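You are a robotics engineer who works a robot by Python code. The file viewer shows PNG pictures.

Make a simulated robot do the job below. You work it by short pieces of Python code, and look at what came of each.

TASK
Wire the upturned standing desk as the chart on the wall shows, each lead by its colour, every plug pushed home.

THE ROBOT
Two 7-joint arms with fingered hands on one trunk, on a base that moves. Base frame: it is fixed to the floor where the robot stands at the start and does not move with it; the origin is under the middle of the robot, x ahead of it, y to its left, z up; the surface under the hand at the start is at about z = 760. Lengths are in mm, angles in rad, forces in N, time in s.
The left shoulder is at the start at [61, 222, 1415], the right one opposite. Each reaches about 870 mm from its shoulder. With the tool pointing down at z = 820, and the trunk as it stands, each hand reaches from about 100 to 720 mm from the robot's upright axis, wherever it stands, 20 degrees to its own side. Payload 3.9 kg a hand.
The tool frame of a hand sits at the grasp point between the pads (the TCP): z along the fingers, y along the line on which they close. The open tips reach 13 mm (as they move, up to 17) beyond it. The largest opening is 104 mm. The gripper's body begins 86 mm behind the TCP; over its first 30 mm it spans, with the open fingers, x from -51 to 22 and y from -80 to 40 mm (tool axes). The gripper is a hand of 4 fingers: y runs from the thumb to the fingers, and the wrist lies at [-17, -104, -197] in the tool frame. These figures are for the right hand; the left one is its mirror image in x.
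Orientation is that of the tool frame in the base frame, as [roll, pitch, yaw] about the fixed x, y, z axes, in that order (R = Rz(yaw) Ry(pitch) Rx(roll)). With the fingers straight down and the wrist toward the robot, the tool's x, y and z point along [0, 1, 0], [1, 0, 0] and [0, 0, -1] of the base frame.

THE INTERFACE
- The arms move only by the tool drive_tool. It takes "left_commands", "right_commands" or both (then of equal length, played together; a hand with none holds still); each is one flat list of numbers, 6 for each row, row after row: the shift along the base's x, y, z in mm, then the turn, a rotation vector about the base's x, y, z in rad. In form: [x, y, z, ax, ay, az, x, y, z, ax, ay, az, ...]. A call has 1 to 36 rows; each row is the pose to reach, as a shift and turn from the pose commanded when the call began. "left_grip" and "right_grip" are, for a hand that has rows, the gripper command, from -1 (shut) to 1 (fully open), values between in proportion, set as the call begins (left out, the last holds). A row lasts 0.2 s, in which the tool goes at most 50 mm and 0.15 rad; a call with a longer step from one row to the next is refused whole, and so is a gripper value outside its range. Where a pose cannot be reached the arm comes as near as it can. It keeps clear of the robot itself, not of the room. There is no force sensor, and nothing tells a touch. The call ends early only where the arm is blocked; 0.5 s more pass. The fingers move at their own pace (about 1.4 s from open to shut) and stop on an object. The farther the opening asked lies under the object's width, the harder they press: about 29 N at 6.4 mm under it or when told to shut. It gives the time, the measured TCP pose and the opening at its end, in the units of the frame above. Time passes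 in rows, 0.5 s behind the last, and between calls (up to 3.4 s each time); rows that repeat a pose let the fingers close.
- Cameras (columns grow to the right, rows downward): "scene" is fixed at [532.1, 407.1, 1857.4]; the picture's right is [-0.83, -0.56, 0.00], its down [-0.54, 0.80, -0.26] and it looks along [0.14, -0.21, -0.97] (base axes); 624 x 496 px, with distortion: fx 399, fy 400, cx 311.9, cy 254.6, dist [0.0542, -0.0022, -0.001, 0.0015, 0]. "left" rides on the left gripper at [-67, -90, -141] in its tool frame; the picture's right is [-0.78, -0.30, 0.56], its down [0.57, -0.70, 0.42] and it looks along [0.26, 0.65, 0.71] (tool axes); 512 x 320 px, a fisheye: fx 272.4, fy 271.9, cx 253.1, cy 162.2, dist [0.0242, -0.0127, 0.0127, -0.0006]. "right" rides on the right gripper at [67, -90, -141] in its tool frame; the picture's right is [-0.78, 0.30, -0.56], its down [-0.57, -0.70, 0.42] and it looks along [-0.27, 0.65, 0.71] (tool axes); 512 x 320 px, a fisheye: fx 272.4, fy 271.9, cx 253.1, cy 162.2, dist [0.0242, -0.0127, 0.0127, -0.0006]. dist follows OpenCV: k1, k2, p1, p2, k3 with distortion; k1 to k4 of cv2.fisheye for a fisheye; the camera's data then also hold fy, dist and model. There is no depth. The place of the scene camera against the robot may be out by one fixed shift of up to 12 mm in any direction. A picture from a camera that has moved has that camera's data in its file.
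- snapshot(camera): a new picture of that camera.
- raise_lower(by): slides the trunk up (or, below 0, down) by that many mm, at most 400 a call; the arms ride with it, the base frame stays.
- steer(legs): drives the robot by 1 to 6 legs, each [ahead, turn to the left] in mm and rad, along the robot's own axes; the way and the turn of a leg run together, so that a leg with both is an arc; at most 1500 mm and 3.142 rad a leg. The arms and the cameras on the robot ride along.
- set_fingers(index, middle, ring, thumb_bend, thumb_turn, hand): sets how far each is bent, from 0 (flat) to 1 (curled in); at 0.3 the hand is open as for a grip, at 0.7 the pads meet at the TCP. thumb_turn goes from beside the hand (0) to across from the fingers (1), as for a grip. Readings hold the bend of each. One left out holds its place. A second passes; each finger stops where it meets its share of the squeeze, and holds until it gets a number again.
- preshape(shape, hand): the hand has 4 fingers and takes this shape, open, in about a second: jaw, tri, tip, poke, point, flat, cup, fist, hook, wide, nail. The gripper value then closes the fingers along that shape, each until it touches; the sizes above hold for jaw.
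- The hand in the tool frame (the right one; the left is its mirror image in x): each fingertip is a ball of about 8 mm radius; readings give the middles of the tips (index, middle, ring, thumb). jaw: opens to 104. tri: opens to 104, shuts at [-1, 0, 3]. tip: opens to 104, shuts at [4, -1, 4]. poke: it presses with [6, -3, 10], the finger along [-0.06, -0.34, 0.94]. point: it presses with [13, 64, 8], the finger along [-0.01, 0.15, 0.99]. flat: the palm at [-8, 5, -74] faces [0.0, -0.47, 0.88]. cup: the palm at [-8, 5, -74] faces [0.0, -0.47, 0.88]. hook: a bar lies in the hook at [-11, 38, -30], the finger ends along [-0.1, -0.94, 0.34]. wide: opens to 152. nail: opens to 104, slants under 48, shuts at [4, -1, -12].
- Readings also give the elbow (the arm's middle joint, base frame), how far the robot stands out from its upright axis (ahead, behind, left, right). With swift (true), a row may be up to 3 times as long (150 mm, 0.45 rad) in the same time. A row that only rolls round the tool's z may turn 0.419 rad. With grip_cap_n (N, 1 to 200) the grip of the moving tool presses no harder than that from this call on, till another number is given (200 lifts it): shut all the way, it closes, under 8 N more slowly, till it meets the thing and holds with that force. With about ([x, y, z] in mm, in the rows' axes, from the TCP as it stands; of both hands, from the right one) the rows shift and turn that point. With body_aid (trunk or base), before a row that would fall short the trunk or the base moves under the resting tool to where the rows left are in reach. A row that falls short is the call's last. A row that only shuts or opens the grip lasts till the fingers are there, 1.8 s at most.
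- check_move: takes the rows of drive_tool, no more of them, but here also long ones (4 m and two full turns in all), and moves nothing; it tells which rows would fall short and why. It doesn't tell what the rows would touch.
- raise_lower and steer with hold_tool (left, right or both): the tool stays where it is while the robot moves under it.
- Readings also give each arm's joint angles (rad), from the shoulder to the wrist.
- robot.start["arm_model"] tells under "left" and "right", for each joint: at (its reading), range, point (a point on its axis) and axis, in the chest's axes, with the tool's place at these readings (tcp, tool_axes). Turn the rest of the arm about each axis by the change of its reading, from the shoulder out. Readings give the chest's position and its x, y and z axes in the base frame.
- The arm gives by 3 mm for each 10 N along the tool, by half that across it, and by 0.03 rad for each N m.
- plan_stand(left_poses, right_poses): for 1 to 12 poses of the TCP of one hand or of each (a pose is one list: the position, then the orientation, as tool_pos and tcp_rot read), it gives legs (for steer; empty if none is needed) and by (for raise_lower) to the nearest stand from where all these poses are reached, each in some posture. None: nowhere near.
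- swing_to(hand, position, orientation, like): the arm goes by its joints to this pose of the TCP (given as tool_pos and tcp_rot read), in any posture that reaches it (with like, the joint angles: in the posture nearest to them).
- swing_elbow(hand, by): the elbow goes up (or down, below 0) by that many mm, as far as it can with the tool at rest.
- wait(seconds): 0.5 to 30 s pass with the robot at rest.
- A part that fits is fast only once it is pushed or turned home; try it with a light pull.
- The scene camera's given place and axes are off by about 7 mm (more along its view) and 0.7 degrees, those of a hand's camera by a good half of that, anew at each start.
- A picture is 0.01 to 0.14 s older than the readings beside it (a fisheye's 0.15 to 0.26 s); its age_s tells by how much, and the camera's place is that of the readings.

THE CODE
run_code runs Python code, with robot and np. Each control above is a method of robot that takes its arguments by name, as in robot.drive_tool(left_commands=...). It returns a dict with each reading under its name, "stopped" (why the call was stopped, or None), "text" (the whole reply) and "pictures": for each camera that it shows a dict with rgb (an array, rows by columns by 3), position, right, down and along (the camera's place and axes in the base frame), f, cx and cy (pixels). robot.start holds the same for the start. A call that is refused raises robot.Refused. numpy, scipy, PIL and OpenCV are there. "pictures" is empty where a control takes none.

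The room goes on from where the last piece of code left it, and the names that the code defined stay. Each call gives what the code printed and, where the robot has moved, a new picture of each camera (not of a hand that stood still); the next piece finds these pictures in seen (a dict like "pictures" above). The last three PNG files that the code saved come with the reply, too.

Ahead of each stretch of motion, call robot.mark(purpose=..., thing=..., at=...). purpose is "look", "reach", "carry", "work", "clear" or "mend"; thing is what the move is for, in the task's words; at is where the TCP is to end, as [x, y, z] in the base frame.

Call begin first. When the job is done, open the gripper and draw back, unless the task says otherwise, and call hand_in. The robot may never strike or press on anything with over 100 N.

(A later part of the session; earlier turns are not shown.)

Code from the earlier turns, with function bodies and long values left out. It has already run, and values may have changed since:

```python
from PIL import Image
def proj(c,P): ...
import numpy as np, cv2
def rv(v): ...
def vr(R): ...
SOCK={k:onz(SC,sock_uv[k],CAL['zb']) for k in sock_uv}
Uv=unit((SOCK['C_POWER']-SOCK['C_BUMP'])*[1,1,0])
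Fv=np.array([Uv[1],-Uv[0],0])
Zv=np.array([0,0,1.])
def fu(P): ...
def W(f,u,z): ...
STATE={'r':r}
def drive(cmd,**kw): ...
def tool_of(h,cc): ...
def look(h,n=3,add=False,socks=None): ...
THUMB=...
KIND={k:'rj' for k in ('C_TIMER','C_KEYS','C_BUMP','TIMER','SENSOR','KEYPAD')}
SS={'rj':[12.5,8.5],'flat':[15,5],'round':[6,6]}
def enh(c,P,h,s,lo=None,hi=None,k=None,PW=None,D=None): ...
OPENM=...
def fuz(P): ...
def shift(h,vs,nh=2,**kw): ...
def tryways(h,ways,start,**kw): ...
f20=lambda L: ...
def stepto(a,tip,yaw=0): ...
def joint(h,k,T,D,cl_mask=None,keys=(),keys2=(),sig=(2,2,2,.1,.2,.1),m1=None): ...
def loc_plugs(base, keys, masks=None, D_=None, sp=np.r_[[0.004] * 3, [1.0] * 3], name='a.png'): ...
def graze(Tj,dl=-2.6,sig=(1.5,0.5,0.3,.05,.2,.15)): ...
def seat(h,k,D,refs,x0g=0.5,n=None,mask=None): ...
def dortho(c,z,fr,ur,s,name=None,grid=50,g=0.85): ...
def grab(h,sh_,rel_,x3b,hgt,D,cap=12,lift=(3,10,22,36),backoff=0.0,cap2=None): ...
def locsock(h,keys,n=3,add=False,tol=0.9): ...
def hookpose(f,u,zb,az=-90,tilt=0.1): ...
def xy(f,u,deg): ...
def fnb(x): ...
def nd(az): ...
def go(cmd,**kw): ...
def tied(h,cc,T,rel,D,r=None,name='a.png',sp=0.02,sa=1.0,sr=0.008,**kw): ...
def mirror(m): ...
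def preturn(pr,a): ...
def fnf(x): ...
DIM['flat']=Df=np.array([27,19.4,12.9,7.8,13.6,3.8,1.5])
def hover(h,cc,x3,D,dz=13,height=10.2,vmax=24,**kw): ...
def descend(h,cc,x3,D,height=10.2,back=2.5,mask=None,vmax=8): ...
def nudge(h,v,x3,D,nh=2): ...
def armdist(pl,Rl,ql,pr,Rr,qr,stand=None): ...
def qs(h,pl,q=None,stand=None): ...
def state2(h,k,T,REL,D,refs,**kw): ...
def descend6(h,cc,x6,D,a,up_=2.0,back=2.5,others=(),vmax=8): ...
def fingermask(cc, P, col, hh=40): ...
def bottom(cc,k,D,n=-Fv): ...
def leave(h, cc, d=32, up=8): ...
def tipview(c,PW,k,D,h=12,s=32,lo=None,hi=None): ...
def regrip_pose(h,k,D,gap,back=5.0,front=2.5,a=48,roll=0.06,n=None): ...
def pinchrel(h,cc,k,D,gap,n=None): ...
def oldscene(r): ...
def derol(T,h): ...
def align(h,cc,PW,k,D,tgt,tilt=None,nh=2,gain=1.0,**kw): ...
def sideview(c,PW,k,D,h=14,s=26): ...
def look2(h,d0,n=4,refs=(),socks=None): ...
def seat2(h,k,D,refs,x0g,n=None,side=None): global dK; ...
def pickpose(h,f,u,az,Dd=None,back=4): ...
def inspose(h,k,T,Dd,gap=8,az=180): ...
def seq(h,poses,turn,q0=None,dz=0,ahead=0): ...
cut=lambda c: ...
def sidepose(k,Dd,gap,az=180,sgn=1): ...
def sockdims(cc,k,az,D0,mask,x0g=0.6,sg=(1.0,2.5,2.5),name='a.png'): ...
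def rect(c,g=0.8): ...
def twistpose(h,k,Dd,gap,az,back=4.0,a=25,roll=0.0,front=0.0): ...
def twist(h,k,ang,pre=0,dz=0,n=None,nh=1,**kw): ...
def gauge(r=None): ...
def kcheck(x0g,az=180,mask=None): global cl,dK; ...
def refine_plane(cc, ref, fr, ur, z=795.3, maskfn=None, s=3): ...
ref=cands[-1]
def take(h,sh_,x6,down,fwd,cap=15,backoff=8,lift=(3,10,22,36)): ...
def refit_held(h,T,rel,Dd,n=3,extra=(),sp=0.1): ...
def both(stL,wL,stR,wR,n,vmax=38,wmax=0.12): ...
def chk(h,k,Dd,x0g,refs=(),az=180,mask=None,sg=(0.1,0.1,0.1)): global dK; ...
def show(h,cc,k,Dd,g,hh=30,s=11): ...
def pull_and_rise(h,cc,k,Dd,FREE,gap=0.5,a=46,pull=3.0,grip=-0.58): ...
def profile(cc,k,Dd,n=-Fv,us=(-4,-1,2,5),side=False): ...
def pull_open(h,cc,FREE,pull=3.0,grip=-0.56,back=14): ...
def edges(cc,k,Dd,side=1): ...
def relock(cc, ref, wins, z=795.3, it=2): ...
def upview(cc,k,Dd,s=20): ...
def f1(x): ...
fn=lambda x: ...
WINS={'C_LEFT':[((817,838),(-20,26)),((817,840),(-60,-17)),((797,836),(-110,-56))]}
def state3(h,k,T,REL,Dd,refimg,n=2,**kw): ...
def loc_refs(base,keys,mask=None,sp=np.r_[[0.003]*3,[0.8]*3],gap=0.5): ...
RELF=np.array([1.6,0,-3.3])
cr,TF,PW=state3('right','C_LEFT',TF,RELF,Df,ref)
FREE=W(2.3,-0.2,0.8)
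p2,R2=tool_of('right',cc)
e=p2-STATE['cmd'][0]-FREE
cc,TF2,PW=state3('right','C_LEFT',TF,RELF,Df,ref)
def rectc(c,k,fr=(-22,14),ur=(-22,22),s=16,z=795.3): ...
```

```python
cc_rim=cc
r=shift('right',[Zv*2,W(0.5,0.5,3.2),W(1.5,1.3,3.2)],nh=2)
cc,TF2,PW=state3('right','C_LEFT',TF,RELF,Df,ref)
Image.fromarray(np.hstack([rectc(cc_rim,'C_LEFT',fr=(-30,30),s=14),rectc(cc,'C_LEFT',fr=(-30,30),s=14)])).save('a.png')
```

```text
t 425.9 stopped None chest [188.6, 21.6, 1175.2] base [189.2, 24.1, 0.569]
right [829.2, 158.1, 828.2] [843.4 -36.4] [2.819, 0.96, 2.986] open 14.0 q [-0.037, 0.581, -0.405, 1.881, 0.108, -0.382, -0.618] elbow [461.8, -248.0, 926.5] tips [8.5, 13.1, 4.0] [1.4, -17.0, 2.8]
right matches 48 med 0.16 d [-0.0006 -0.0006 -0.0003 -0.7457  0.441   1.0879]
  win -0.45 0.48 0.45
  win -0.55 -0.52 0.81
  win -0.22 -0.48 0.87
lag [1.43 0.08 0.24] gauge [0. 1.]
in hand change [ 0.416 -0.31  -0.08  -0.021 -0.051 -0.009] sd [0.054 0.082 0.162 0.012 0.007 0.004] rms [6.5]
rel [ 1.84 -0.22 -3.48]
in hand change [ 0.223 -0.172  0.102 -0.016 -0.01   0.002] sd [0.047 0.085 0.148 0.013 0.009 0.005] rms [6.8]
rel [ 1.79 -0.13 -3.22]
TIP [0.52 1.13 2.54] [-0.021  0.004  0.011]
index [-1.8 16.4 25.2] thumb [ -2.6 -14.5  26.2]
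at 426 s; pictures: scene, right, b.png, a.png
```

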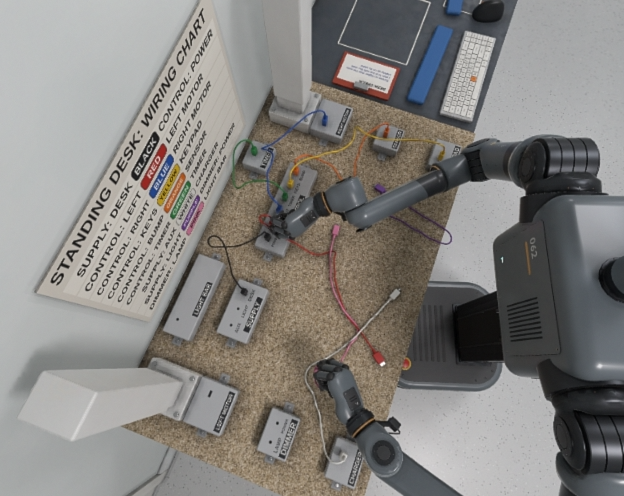

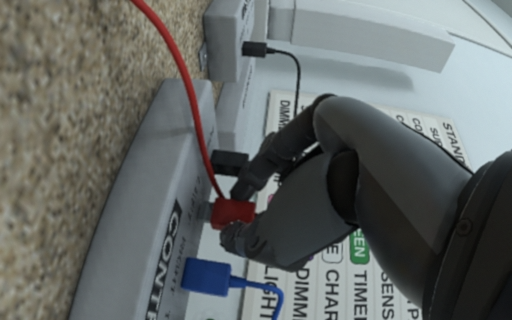

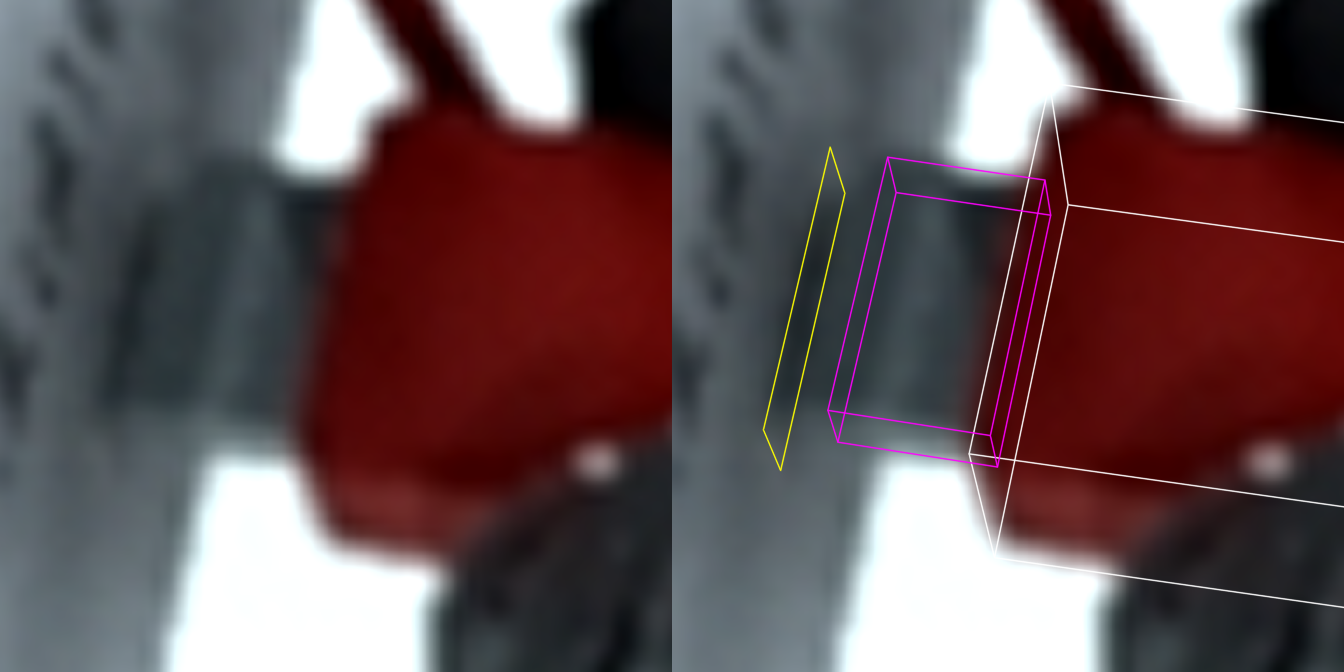

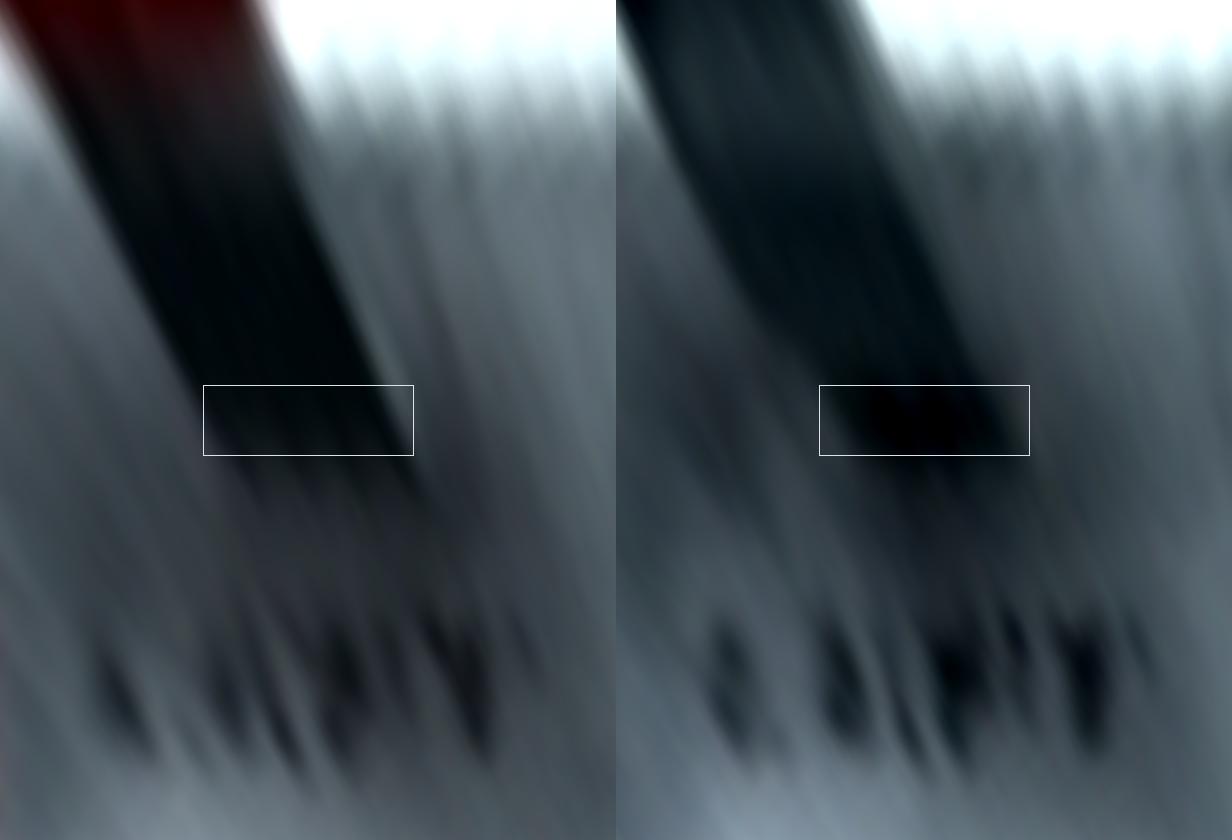

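```python
robot.mark(purpose='work',thing='red plug into CONTROL LEFT',at=[float(v) for v in STATE['cmd'][0]-Zv*10])
r=shift('right',[W(0.1,-0.6,-2),W(0.1,-0.8,-4.5),W(0.1,-1.0,-6.5)],nh=2)
cc,TF2,PW=state3('right','C_LEFT',TF,RELF,Df,ref)
```

```text
t 427.3 stopped None chest [188.0, 21.8, 1175.1] base [189.2, 24.1, 0.569]
right [830.5, 158.3, 826.0] [844.7 -36.5] [2.812, 0.965, 2.982] open 13.6 q [-0.04, 0.576, -0.405, 1.873, 0.103, -0.368, -0.621] elbow [462.7, -248.4, 926.5] tips [8.5, 13.1, 4.0] [0.2, -15.9, 3.1]
right matches 46 med 0.15 d [-0.0004 -0.0001 -0.     -0.5939 -0.191   0.708 ]
  win -0.52 0.92 0.36
  win -0.15 -0.28 0.74
  win -0.28 -0.45 0.86
lag [0.51 1.18 4.3 ] gauge [-7.  0.]
in hand change [-0.766 -0.423 -0.091 -0.01  -0.02   0.042] sd [0.05  0.086 0.16  0.014 0.007 0.004] rms [6.0]
rel [ 0.75 -0.42 -3.41]
in hand change [-0.854 -0.448 -0.125 -0.015 -0.     0.   ] sd [0.044 0.087 0.166 0.013 0.007 0.004] rms [6.0]
rel [ 0.75 -0.4  -3.43]
TIP [1.53 0.89 1.82] [ 0.027 -0.047 -0.024]
index [-2.6 16.5 22.8] thumb [ -2.4 -13.6  24.8]
at 427 s; pictures: scene, b.png
```

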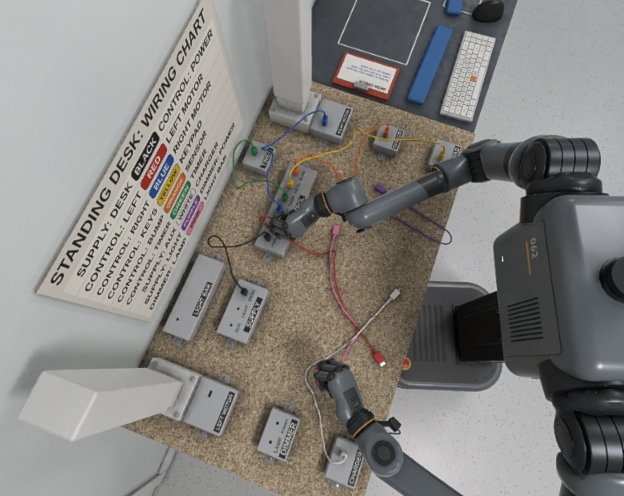

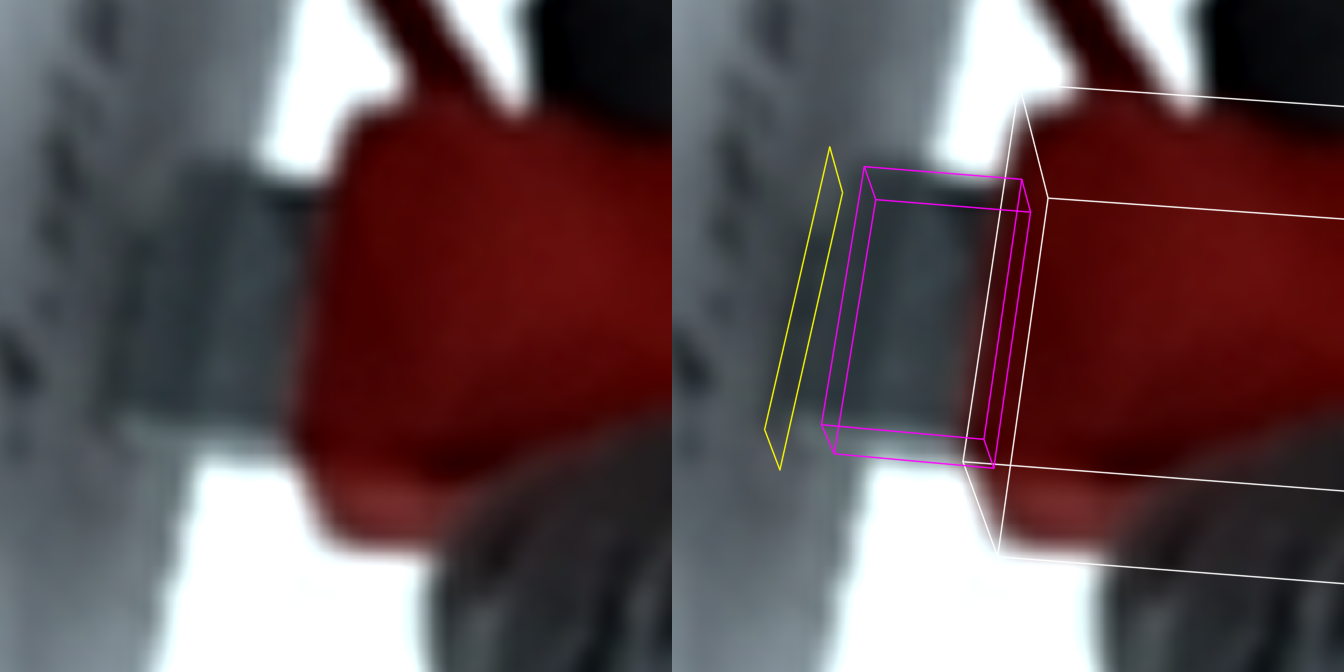

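```python
Df=np.array(Df,float);Df[3]=9.4
robot.mark(purpose='mend',thing='red plug into CONTROL LEFT',at=[float(v) for v in STATE['cmd'][0]+W(-1.2,-0.3,7)])
r=shift('right',[W(-0.3,0.6,4),W(-0.5,0.6,7.5),W(-1.4,-0.4,7.5)],nh=2)
cc,TF2,PW=state3('right','C_LEFT',TF,RELF,Df,ref)
```

```text
t 428.5 stopped None chest [187.8, 22.1, 1174.8] base [189.2, 24.1, 0.569]
right [828.8, 155.8, 829.7] [842.4 -38.5] [2.821, 0.961, 2.987] open 12.6 q [-0.042, 0.588, -0.403, 1.89, 0.108, -0.384, -0.614] elbow [461.6, -245.6, 925.9] tips [8.5, 13.1, 4.0] [1.7, -18.1, 3.4]
right matches 48 med 0.17 d [-0.0012 -0.0001 -0.     -0.7651  0.9008  0.7941]
  win -0.18 1.18 0.43
  win -0.15 -0.25 0.81
  win -0.15 -0.45 0.88
lag [ 1.16 -0.38  0.07] gauge [1. 1.]
in hand change [ 0.022 -0.896 -0.049 -0.005 -0.062 -0.006] sd [0.046 0.093 0.154 0.014 0.009 0.005] rms [6.4]
rel [ 1.42 -0.87 -3.45]
in hand change [-0.207 -0.799  0.052 -0.013 -0.01   0.006] sd [0.044 0.079 0.139 0.013 0.01  0.005] rms [6.3]
rel [ 1.35 -0.76 -3.27]
TIP [-1.16 -0.81  1.79] [-0.032 -0.005  0.006]
index [-3.3 14.5 26. ] thumb [ -4.  -17.4  26.3]
at 428 s; pictures: scene, right, b.png
```

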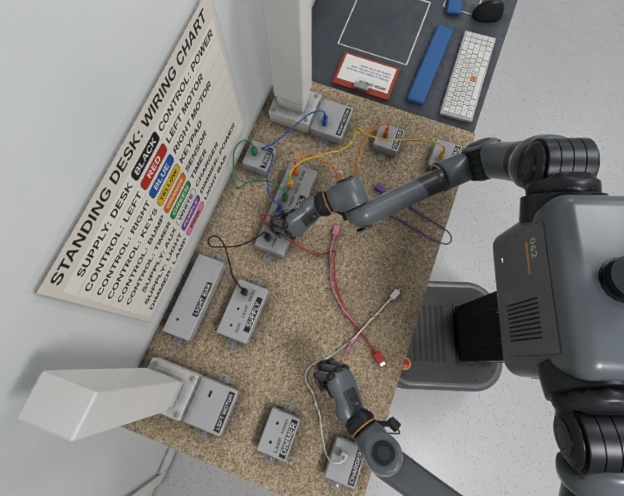

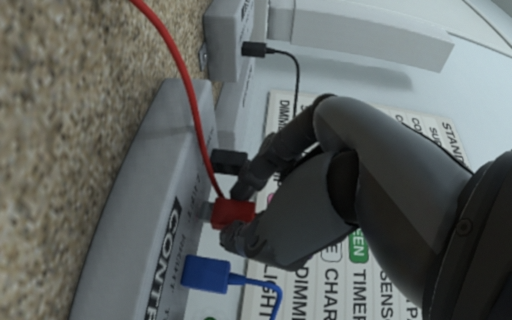

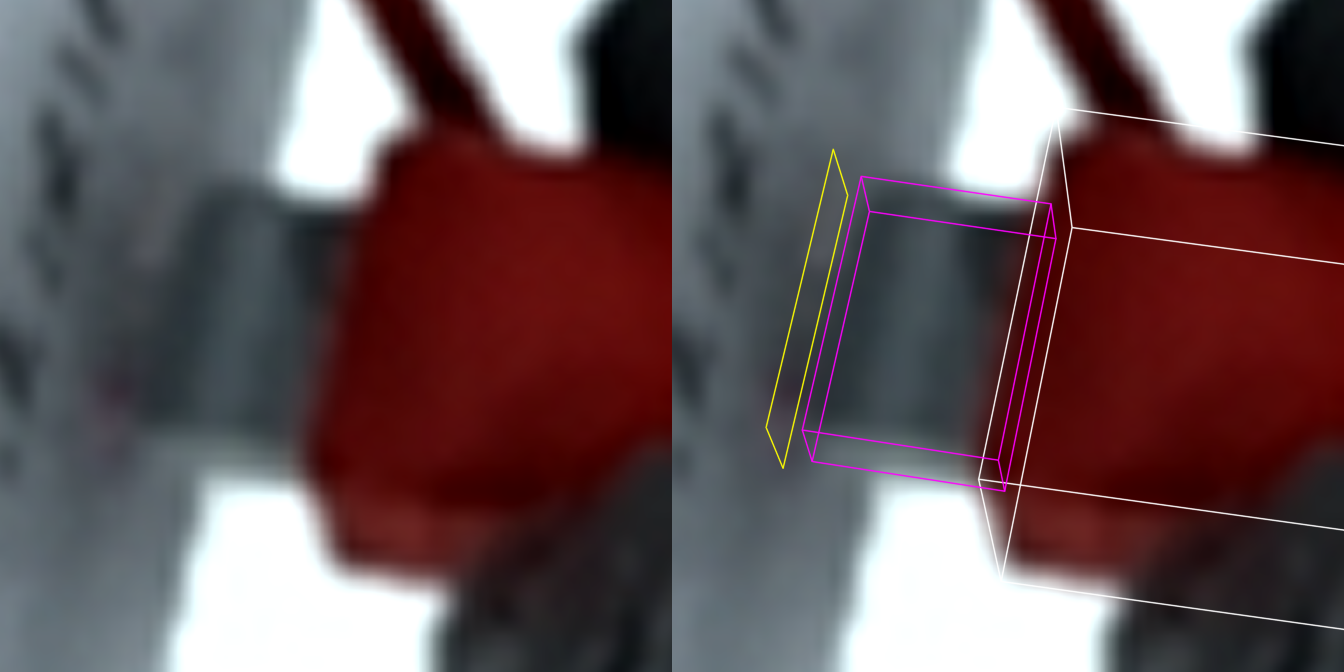

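```python
robot.mark(purpose='work',thing='red plug into CONTROL LEFT',at=[float(v) for v in STATE['cmd'][0]-Zv*11])
r=shift('right',[W(0.5,0.6,-1.5),W(0.6,0.4,-4.5),W(0.6,-0.4,-7.5)],nh=2,grip_cap_n=22)
cc,TF2,PW=state3('right','C_LEFT',TF,RELF,Df,ref)
```

```text
t 429.8 stopped None chest [187.3, 22.5, 1174.8] base [189.2, 24.1, 0.569]
right [829.1, 156.6, 823.6] [842.9 -37.8] [2.817, 0.961, 2.986] open 11.7 q [-0.044, 0.578, -0.407, 1.871, 0.103, -0.363, -0.62] elbow [457.8, -247.2, 921.8] tips [8.1, 11.5, 4.6] [0.4, -14.1, 2.1]
right matches 47 med 0.17 d [-0.0009 -0.0012  0.0011 -0.8104  0.2761  1.0225]
  win -0.82 -0.82 0.4
  win -0.18 -0.45 0.8
  win -0.35 -0.48 0.85
lag [0.84 1.28 1.73] gauge [-3.  4.]
in hand change [-0.893  0.275  0.011  0.001 -0.007  0.008] sd [0.052 0.1   0.16  0.014 0.007 0.004] rms [6.4]
rel [ 0.69  0.27 -3.29]
in hand change [-0.917  0.278  0.002 -0.002 -0.    -0.001] sd [0.049 0.1   0.161 0.014 0.007 0.004] rms [6.3]
rel [ 0.68  0.29 -3.3 ]
TIP [ 1.    0.16 -2.05] [ 0.033 -0.011  0.031]
index [-2.6 14.1 19.9] thumb [ -3.6 -12.5  22.9]
at 430 s; pictures: scene, right, b.png
```

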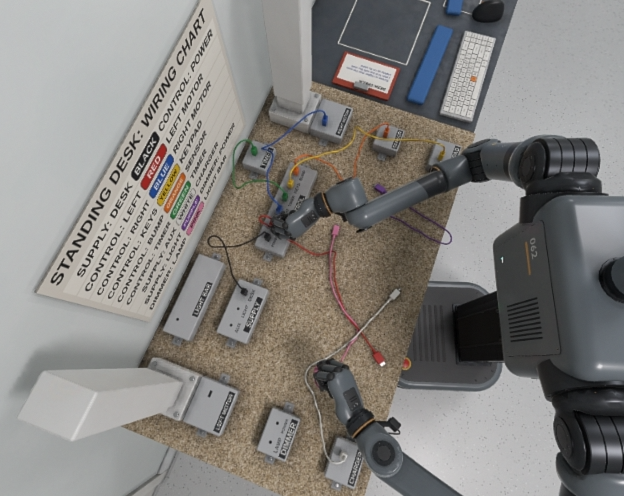

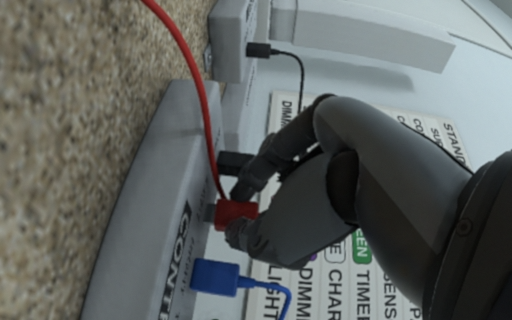

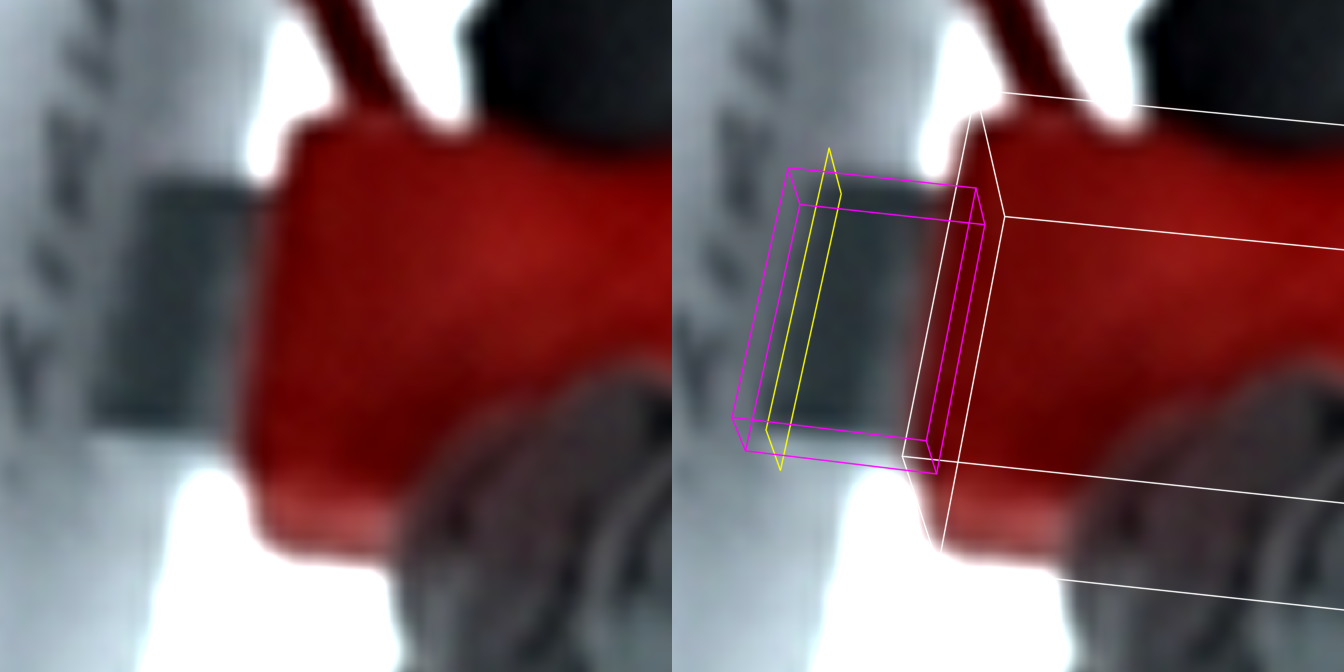

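```python
r=shift('right',[W(0,-0.9,-2.5),W(0.2,-1.8,-5.5),W(0.4,-2.6,-8.5)],nh=2)
cc,TF2,PW=state3('right','C_LEFT',TF,RELF,Df,ref)
```

```text
t 434.5 stopped None chest [187.6, 22.5, 1175.2] base [189.2, 24.1, 0.569]
right [828.6, 155.9, 817.6] [842.3 -38.4] [2.805, 0.96, 2.978] open 10.7 q [-0.047, 0.572, -0.408, 1.852, 0.101, -0.337, -0.623] elbow [454.3, -244.8, 924.6] tips [7.8, 12.6, 4.0] [-1.7, -10.4, 2.4]
right matches 46 med 0.16 d [-0.0016  0.0002 -0.0003 -0.8232  0.359   0.8793]
  win -1.22 -1.22 0.37
  win -0.95 -0.52 0.68
  win -0.85 -0.52 0.79
lag [0.78 3.42 4.73] gauge [-12.   9.]
in hand change [-2.141  1.104 -0.297  0.006 -0.078  0.043] sd [0.09  0.098 0.173 0.018 0.015 0.007] rms [6.8]
rel [-0.77  1.11 -3.55]
in hand change [-2.413  1.092 -0.268  0.008  0.008 -0.003] sd [0.085 0.101 0.167 0.018 0.015 0.007] rms [6.7]
rel [-0.79  1.06 -3.58]
TIP [ 1.2   0.61 -4.71] [-0.022 -0.041 -0.029]
index [-2.4 14.7 15.3] thumb [-1.4 -9.8 19.6]
at 435 s; pictures: scene, right, b.png
```

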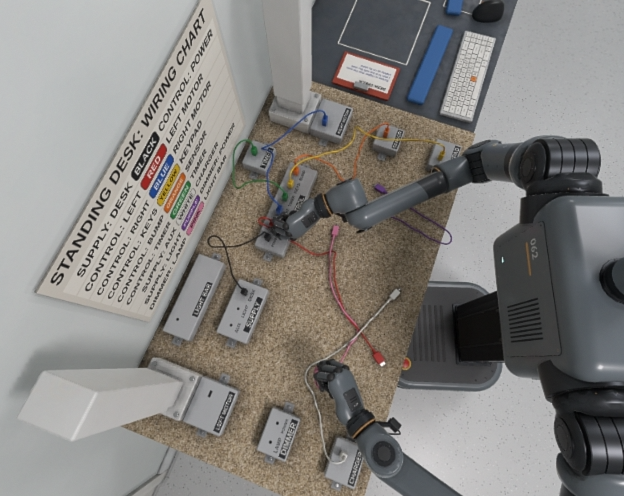

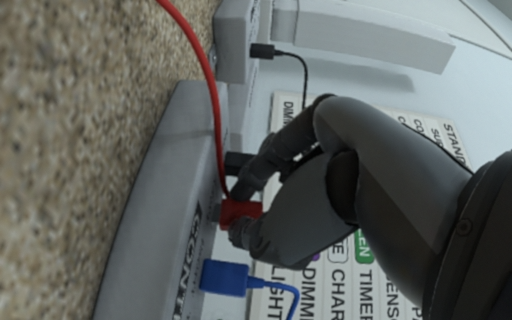

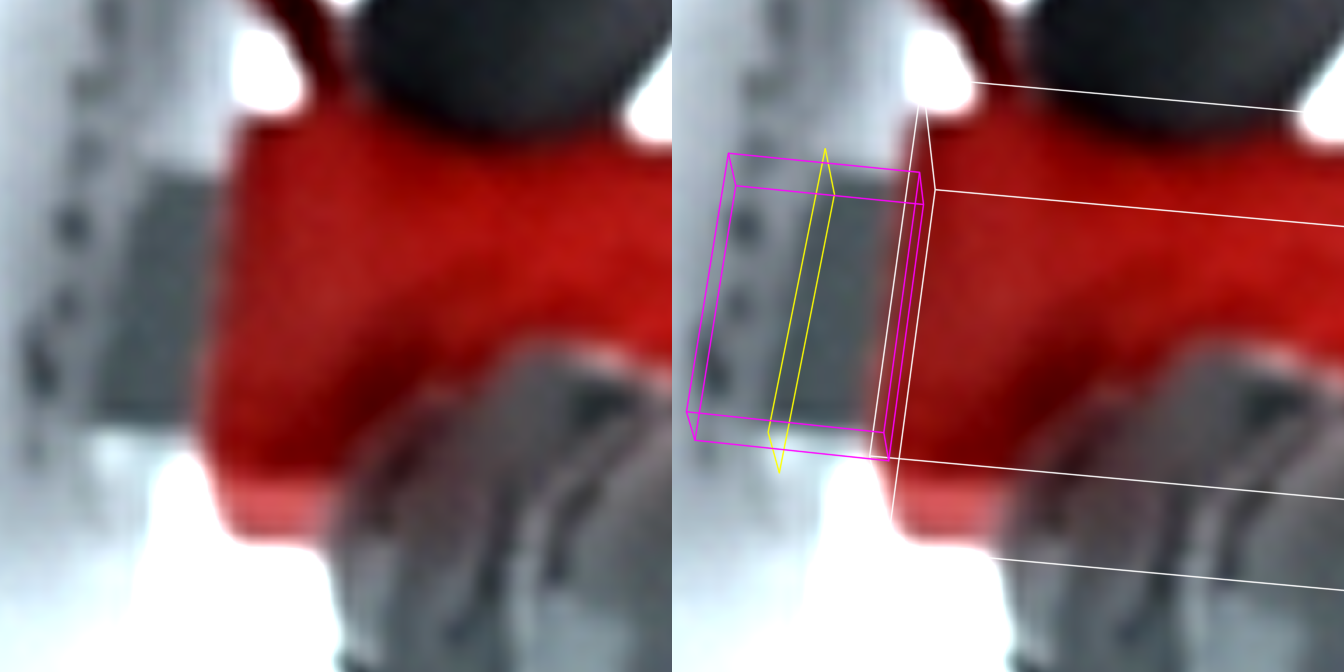

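```python
pr_,Rr_=regrip_pose('right','C_LEFT',Df,4.7,back=Df[0]/2+3.0,front=0.3,a=46,roll=0.08)
print(np.round(fuz(pr_-SOCK['C_LEFT']),1),np.round(fuz(vr(Rr_@STATE['cmd'][1].T)),3))
print(STATE['r']['text'])
```

```text
[-0.  -1.  39.7] [0.098 0.192 0.021]
time: 434.5
left_tool_pos: [514.3, 409.1, 860.1]
left_tcp_rot: [2.594, -0.586, 1.032]
left_opening: 11.5
left_shape: tip
left_bend: [0.66, 1.0, 1.0, 0.66, 1.0]
left_fingertips: [[-7.9, 12.7, 4.0], [10.3, -2.0, -58.2], [30.7, -5.9, -63.5], [0.7, -14.9, 3.2]]
left_joint angles: [-0.159, 1.04, -0.44, 1.974, -0.922, 0.34, 1.026]
left_elbow: [-13.8, 446.2, 1016.5]
right_tool_pos: [828.6, 155.9, 817.6]
right_tcp_rot: [2.805, 0.96, 2.978]
right_opening: 10.7
right_shape: tip
right_bend: [0.66, 1.0, 1.0, 0.66, 1.0]
right_fingertips: [[7.8, 12.6, 4.0], [-11.0, -1.6, -57.4], [-29.2, -3.6, -64.1], [-1.7, -10.4, 2.4]]
right_joint angles: [-0.047, 0.572, -0.408, 1.852, 0.101, -0.337, -0.623]
right_elbow: [454.3, -244.8, 924.6]
right joints allow a turn about the tool's z of: [0.698, -4.363]
trunk travel left (down, up): [-628.0, 312.0]
robot x, y, heading: [189.2, 24.1, 0.569]
stands out: [631.0, 235.0, 547.0, 446.0]
chest position: [187.6, 22.5, 1175.2]
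chest axes: [[0.8432, 0.5375, 0.0005], [-0.5375, 0.8432, -0.0014], [-0.0012, 0.0009, 1.0]]
at 435 s; pictures: none, as the robot has not moved
```

```python
FREE=W(1.3,-0.2,0.2)
robot.mark(purpose='work',thing='red plug into CONTROL LEFT: press home from the top',at=[float(v) for v in pr_])
r=pull_and_rise('right',cc,'C_LEFT',Df,FREE,gap=4.7,a=48,pull=0.0,grip=-0.52)
cc=look('right',5);cc=relock(cc,ref,WINS['C_LEFT'])
x=sockdims(cc,'C_LEFT',180,Df,OPENM['right'],x0g=4.7,sg=(0.1,0.1,0.1));pinchrel('right',cc,'C_LEFT',Df,0)
print('lag',np.round(fuz(tool_of('right',cc)[0]-STATE['cmd'][0]),2),'gauge',gauge())
Image.fromarray(enh(cc,SOCK['C_LEFT']+Zv*18,40,11)).save('b.png')
```

```text
t 435.8 stopped None chest [188.4, 22.5, 1173.7] base [189.2, 24.1, 0.567]
right [829.1, 158.6, 817.4] [843.4 -35.8] [2.823, 0.958, 2.987] open 10.6 q [-0.04, 0.564, -0.41, 1.854, 0.093, -0.358, -0.62] elbow [457.8, -242.0, 923.2] tips [7.8, 12.6, 4.0] [-3.2, -10.9, 0.9]
pull gauge [-4.  3.]
rise [ 3.  -1.7 18.3] [0.1  0.16 0.02]
t 437.8 stopped None chest [188.8, 22.1, 1173.7] base [189.2, 24.2, 0.569]
right [832.4, 157.2, 836.2] [846.3 -38. ] [2.767, 0.775, 2.964] open 26.7 q [0.024, 0.74, -0.428, 1.916, 0.365, -0.408, -0.522] elbow [500.3, -268.3, 954.5] tips [8.7, 20.1, 3.9] [0.1, -21.6, 3.3]
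right matches 62 med 0.11 d [-0.0034  0.0008 -0.0028 -2.5765  0.8075  1.4197]
  win -0.15 -0.52 0.58
  win 0.08 -0.22 0.89
  win 0.12 -0.45 0.89
gap 5.1 rest [-0.046  0.43  -0.029  0.113 -0.154] dims [26.7 19.4 12.9] sd [0.09 0.16 0.1  0.01 0.01 0.02 0.08 0.08 0.1 ] rms 9.2
index [-0.1 21.5 34.7] thumb [ -0.7 -20.8  30.3]
lag [ 1.36  0.38 -1.33] gauge [0. 0.]
at 438 s; pictures: scene, right, a.png, b.png
```

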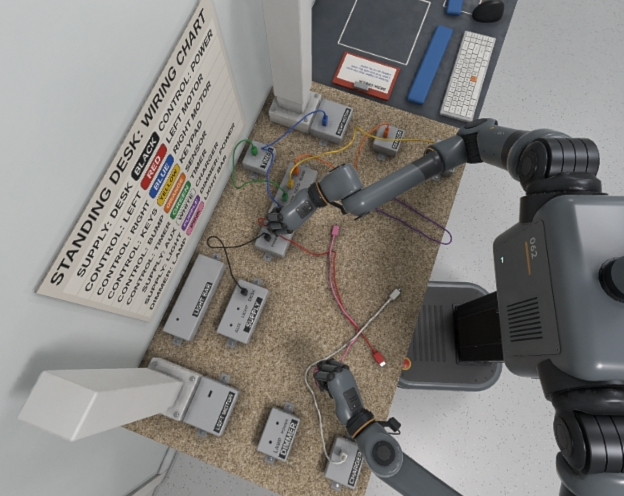

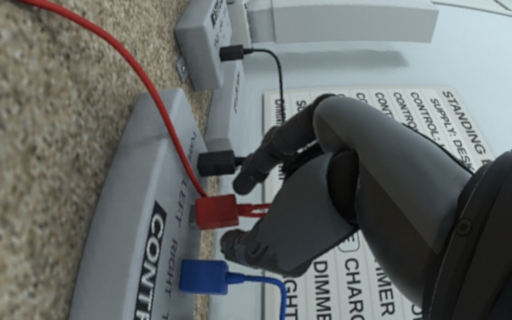

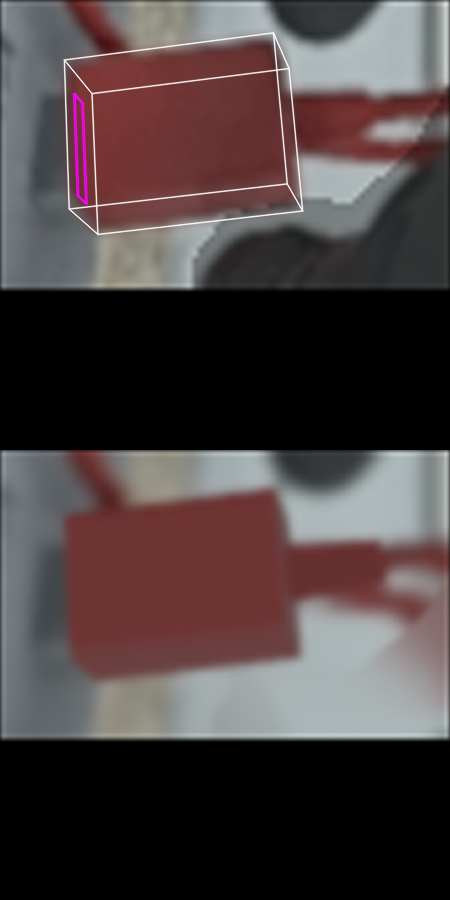

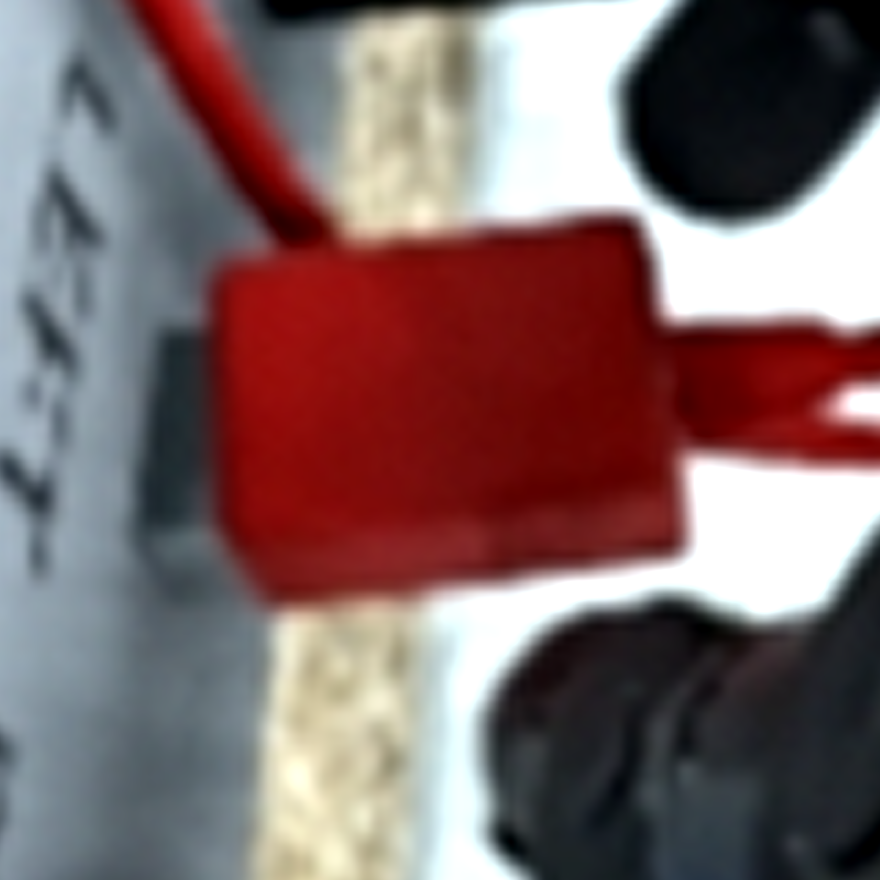

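```python
def rotshift(h,steps,about_pt=None,nh=2,**kw):
    # steps: list of (dp,w) ; the turn is about about_pt (base frame) 
    p0,R0=STATE['cmd'];rows=[]
    for dp,w in steps:
        d=np.array(dp,float)
        if about_pt is not None: d=d+(rv(w)-np.eye(3))@(p0-about_pt)
        rows.append(np.r_[d,w])
    rows+= [rows[-1]]*nh
    r=drive({h+'_commands':[float(v) for q in rows for v in q]},**kw);STATE['cmd']=(p0+rows[-1][:3],rv(rows[-1][3:])@R0);return r
pm=SOCK['C_LEFT']+W(-0.4,0.3,32.5)-W(1.36,0.38,-1.33)
w=-Fv*0.07
print(np.round(fuz(rv(w)@W(0,-21,0)),2))
r=rotshift('right',[(W(0,0,1.8),w*0.6),(W(0,0,3.0),w)],pm,nh=1)
r=shift('right',[Zv*0,Zv*0,W(0,-0.3,-1),W(0,-1.2,-4),W(0.2,-2.2,-7.5),W(0.4,-3.2,-11)],nh=2,right_grip=-1,grip_cap_n=16)
cc=look('right',5);cc=relock(cc,ref,WINS['C_LEFT'])
x=sockdims(cc,'C_LEFT',180,Df,THUMB['right'],x0g=2,sg=(0.1,0.1,0.1));pinchrel('right',cc,'C_LEFT',Df,0)
print('lag',np.round(fuz(tool_of('right',cc)[0]-STATE['cmd'][0]),2),'gauge',gauge())
Image.fromarray(enh(cc,SOCK['C_LEFT']+Zv*18,40,11)).save('b.png')
```

```text
[ -0.   -20.95   1.47]
t 438.5 stopped None chest [188.3, 22.2, 1173.4] base [189.2, 24.1, 0.569]
right [832.0, 155.8, 840.5] [845.6 -39.2] [2.855, 0.805, 3.026] open 26.7 q [0.04, 0.733, -0.429, 1.934, 0.342, -0.49, -0.546] elbow [500.3, -264.2, 950.0] tips [8.7, 20.1, 3.9] [0.1, -21.6, 3.3]
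t 441.2 stopped None chest [187.1, 21.9, 1175.6] base [189.2, 24.1, 0.569]
right [831.3, 157.0, 837.2] [845.1 -37.9] [2.845, 0.81, 3.023] open 8.9 q [0.038, 0.733, -0.435, 1.92, 0.342, -0.466, -0.552] elbow [498.6, -262.4, 952.8] tips [7.7, 12.0, 2.9] [-2.9, -4.3, 0.7]
right matches 66 med 0.12 d [-0.0021  0.0002 -0.0007 -1.6584  0.353   1.1338]
  win -0.05 -0.08 0.6
  win -0.15 -0.18 0.91
  win -0.15 -0.25 0.9
gap 5.35 rest [-0.243  0.682  0.057  0.089 -0.199] dims [26.9 19.5 12.9] sd [0.12 0.16 0.1  0.01 0.01 0.02 0.09 0.07 0.1 ] rms 7.3
index [-1.8 14.  35.1] thumb [ 1.3 -4.4 41. ]
lag [0.51 4.09 8.59] gauge [-19.   4.]
at 441 s; pictures: scene, right, a.png, b.png
```

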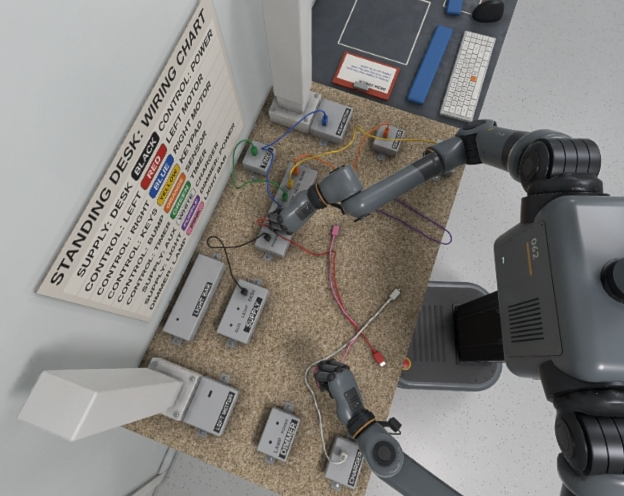

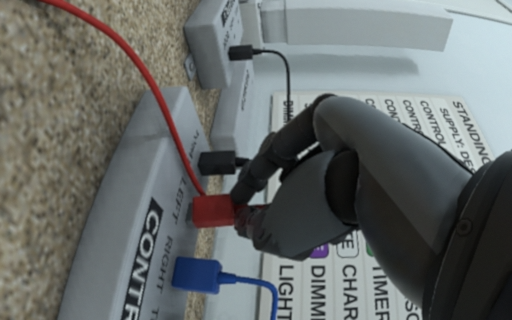

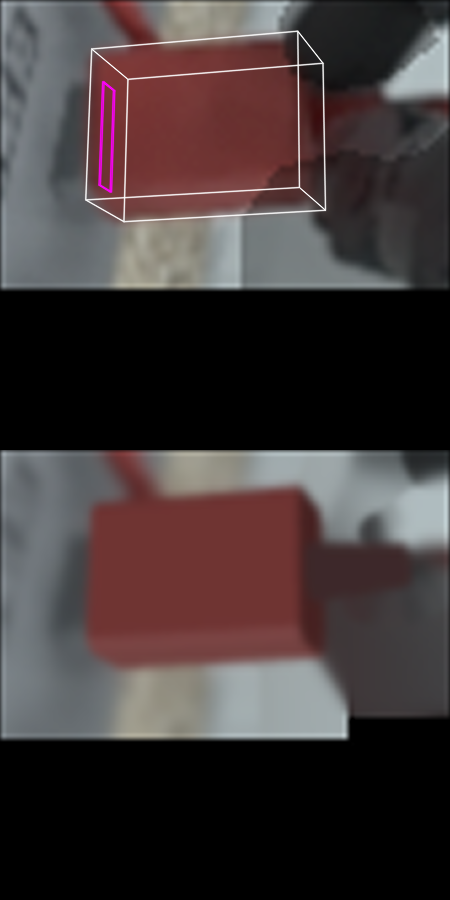

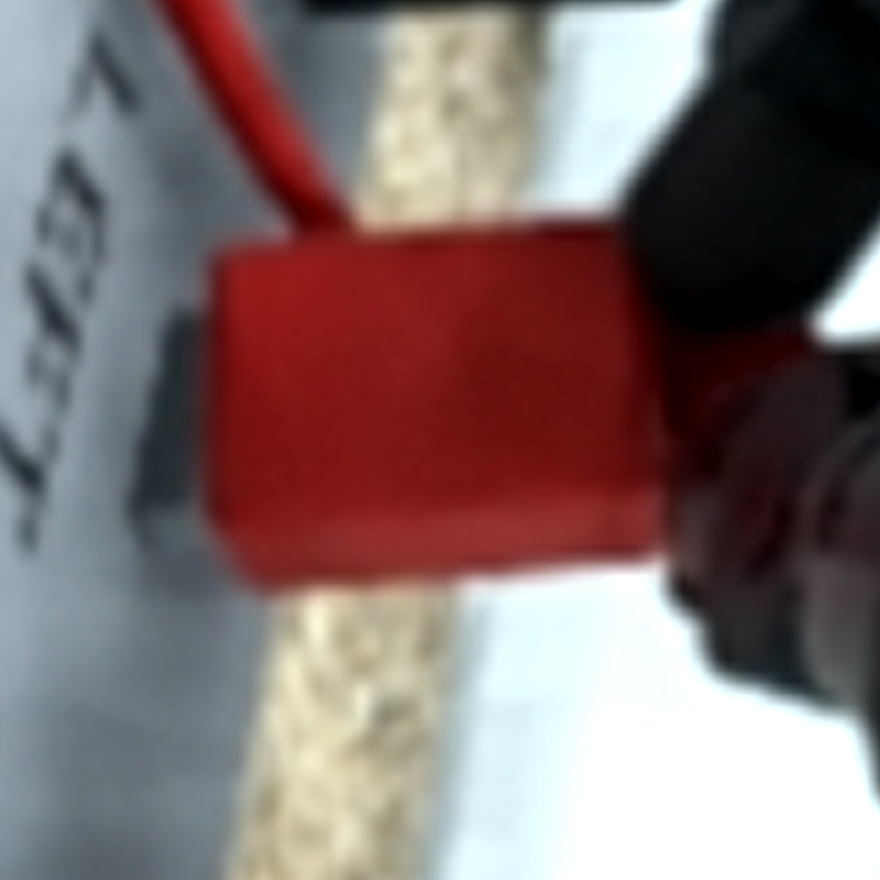

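```python
print(KIND)
def chkL(h='right',k='C_LEFT',Dd=None,x0g=3,mask=None):
    Dd=Df if Dd is None else Dd
    cc=look(h,5);cc=relock(cc,ref,WINS[k])
    x=sockdims(cc,k,180,Dd,THUMB[h] if mask is None else mask,x0g=x0g,sg=(0.1,0.1,0.1));pinchrel(h,cc,k,Dd,0)
    print('lag',np.round(fuz(tool_of(h,cc)[0]-STATE['cmd'][0]),2),'gauge',gauge())
    Image.fromarray(enh(cc,SOCK[k]+Zv*18,40,11)).save('b.png');return cc,x
r=shift('right',[W(0,-2,0),W(0,-4.5,-0.5)],nh=2)
cc,x=chkL()
```

```text
{'C_TIMER': 'rj', 'C_KEYS': 'rj', 'C_BUMP': 'rj', 'TIMER': 'rj', 'SENSOR': 'rj', 'KEYPAD': 'rj', 'C_LEFT': 'flat', 'C_RIGHT': 'flat', 'LMOTOR': 'flat', 'RMOTOR': 'flat', 'C_POWER': 'round', 'S_DESK': 'round', 'S_LIGHT': 'round', 'S_AUX': 'round', 'LIGHTBAR': 'round', 'D_POWER': 'round', 'D_LAMP': 'round', 'CHARGER': 'round'}
t 442.1 stopped None chest [187.4, 22.1, 1175.6] base [189.2, 24.1, 0.569]
right [831.9, 152.2, 835.0] [844.6 -42.7] [2.843, 0.807, 3.021] open 9.0 q [0.03, 0.744, -0.431, 1.923, 0.353, -0.456, -0.552] elbow [497.4, -265.8, 954.8] tips [8.6, 11.7, 3.8] [-0.5, -4.0, 1.1]
right matches 68 med 0.11 d [-0.0007  0.0011  0.0002 -0.5925  0.0251  0.9824]
  win -0.18 -0.85 0.62
  win -0.15 -0.18 0.89
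  win -0.15 -0.22 0.9
gap 2.04 rest [ 0.014  0.214  0.022  0.03  -0.086] dims [26.9 19.4 12.9] sd [0.13 0.17 0.11 0.01 0.01 0.03 0.09 0.07 0.09] rms 7.4
index [-3.2 10.  32.6] thumb [-1.4 -7.5 37.8]
lag [-0.91  4.55  7.87] gauge [-16.   5.]
at 442 s; pictures: scene, right, a.png, b.png
```

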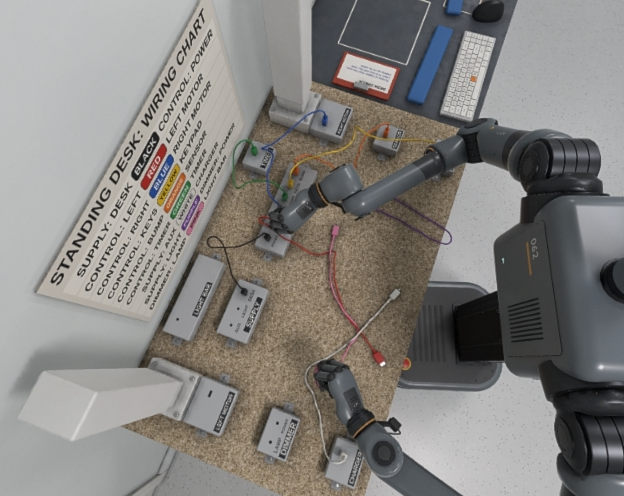

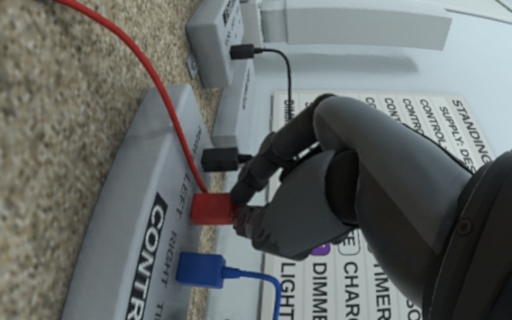

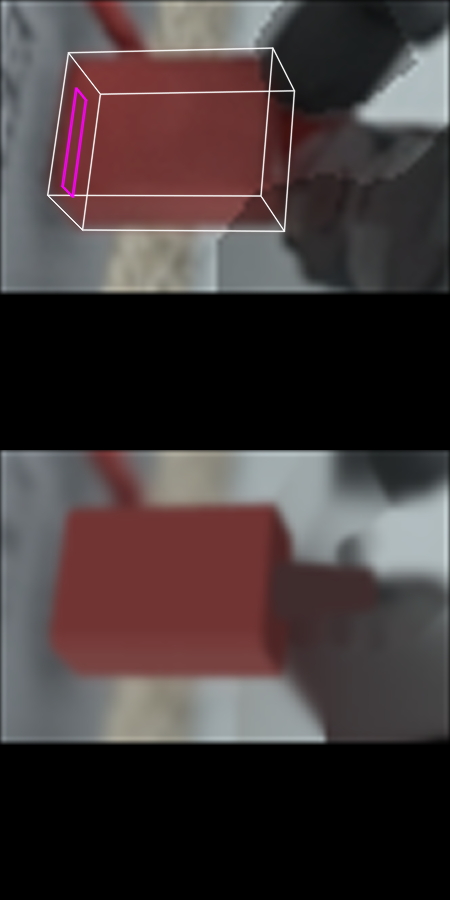

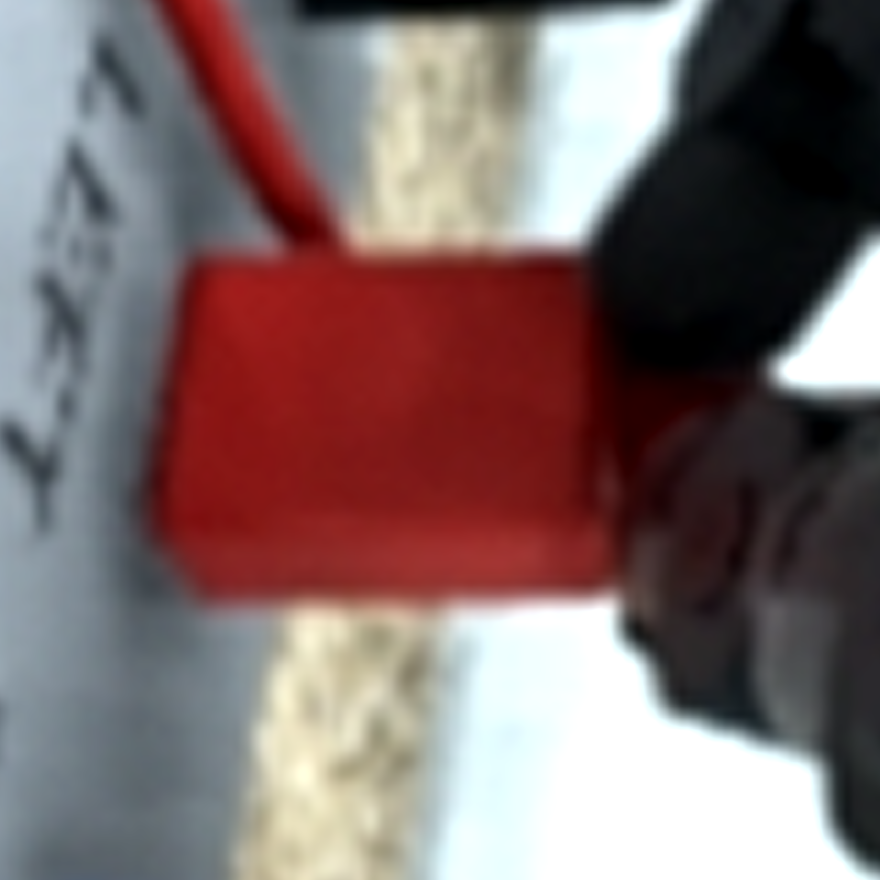

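```python
r=shift('right',[W(0.6,-1.8,-2.5),W(1.6,-3.6,-5.5)],nh=2)
cc,x=chkL(x0g=1)
```

```text
t 443.0 stopped None chest [185.9, 22.4, 1175.8] base [189.1, 24.1, 0.569]
right [833.7, 151.5, 835.1] [846.2 -43.8] [2.832, 0.806, 3.019] open 9.1 q [0.033, 0.75, -0.433, 1.913, 0.365, -0.436, -0.555] elbow [500.9, -266.7, 957.4] tips [8.3, 11.5, 3.3] [-0.5, -4.0, 1.1]
right matches 63 med 0.14 d [-0.0033  0.0003 -0.0017 -0.7367 -0.5026  0.1766]
  win 0.35 -0.82 0.59
  win 0.25 -0.15 0.89
  win 0.22 -0.38 0.89
gap 1.59 rest [ 0.196 -0.134 -0.004 -0.011 -0.02 ] dims [26.9 19.4 12.9] sd [0.12 0.16 0.1  0.01 0.01 0.03 0.08 0.07 0.09] rms 7.2
index [-2.4  8.1 32.7] thumb [-0.3 -9.1 37.3]
lag [-1.47  6.57 12.87] gauge [-28.   2.]
at 443 s; pictures: scene, a.png, b.png
```

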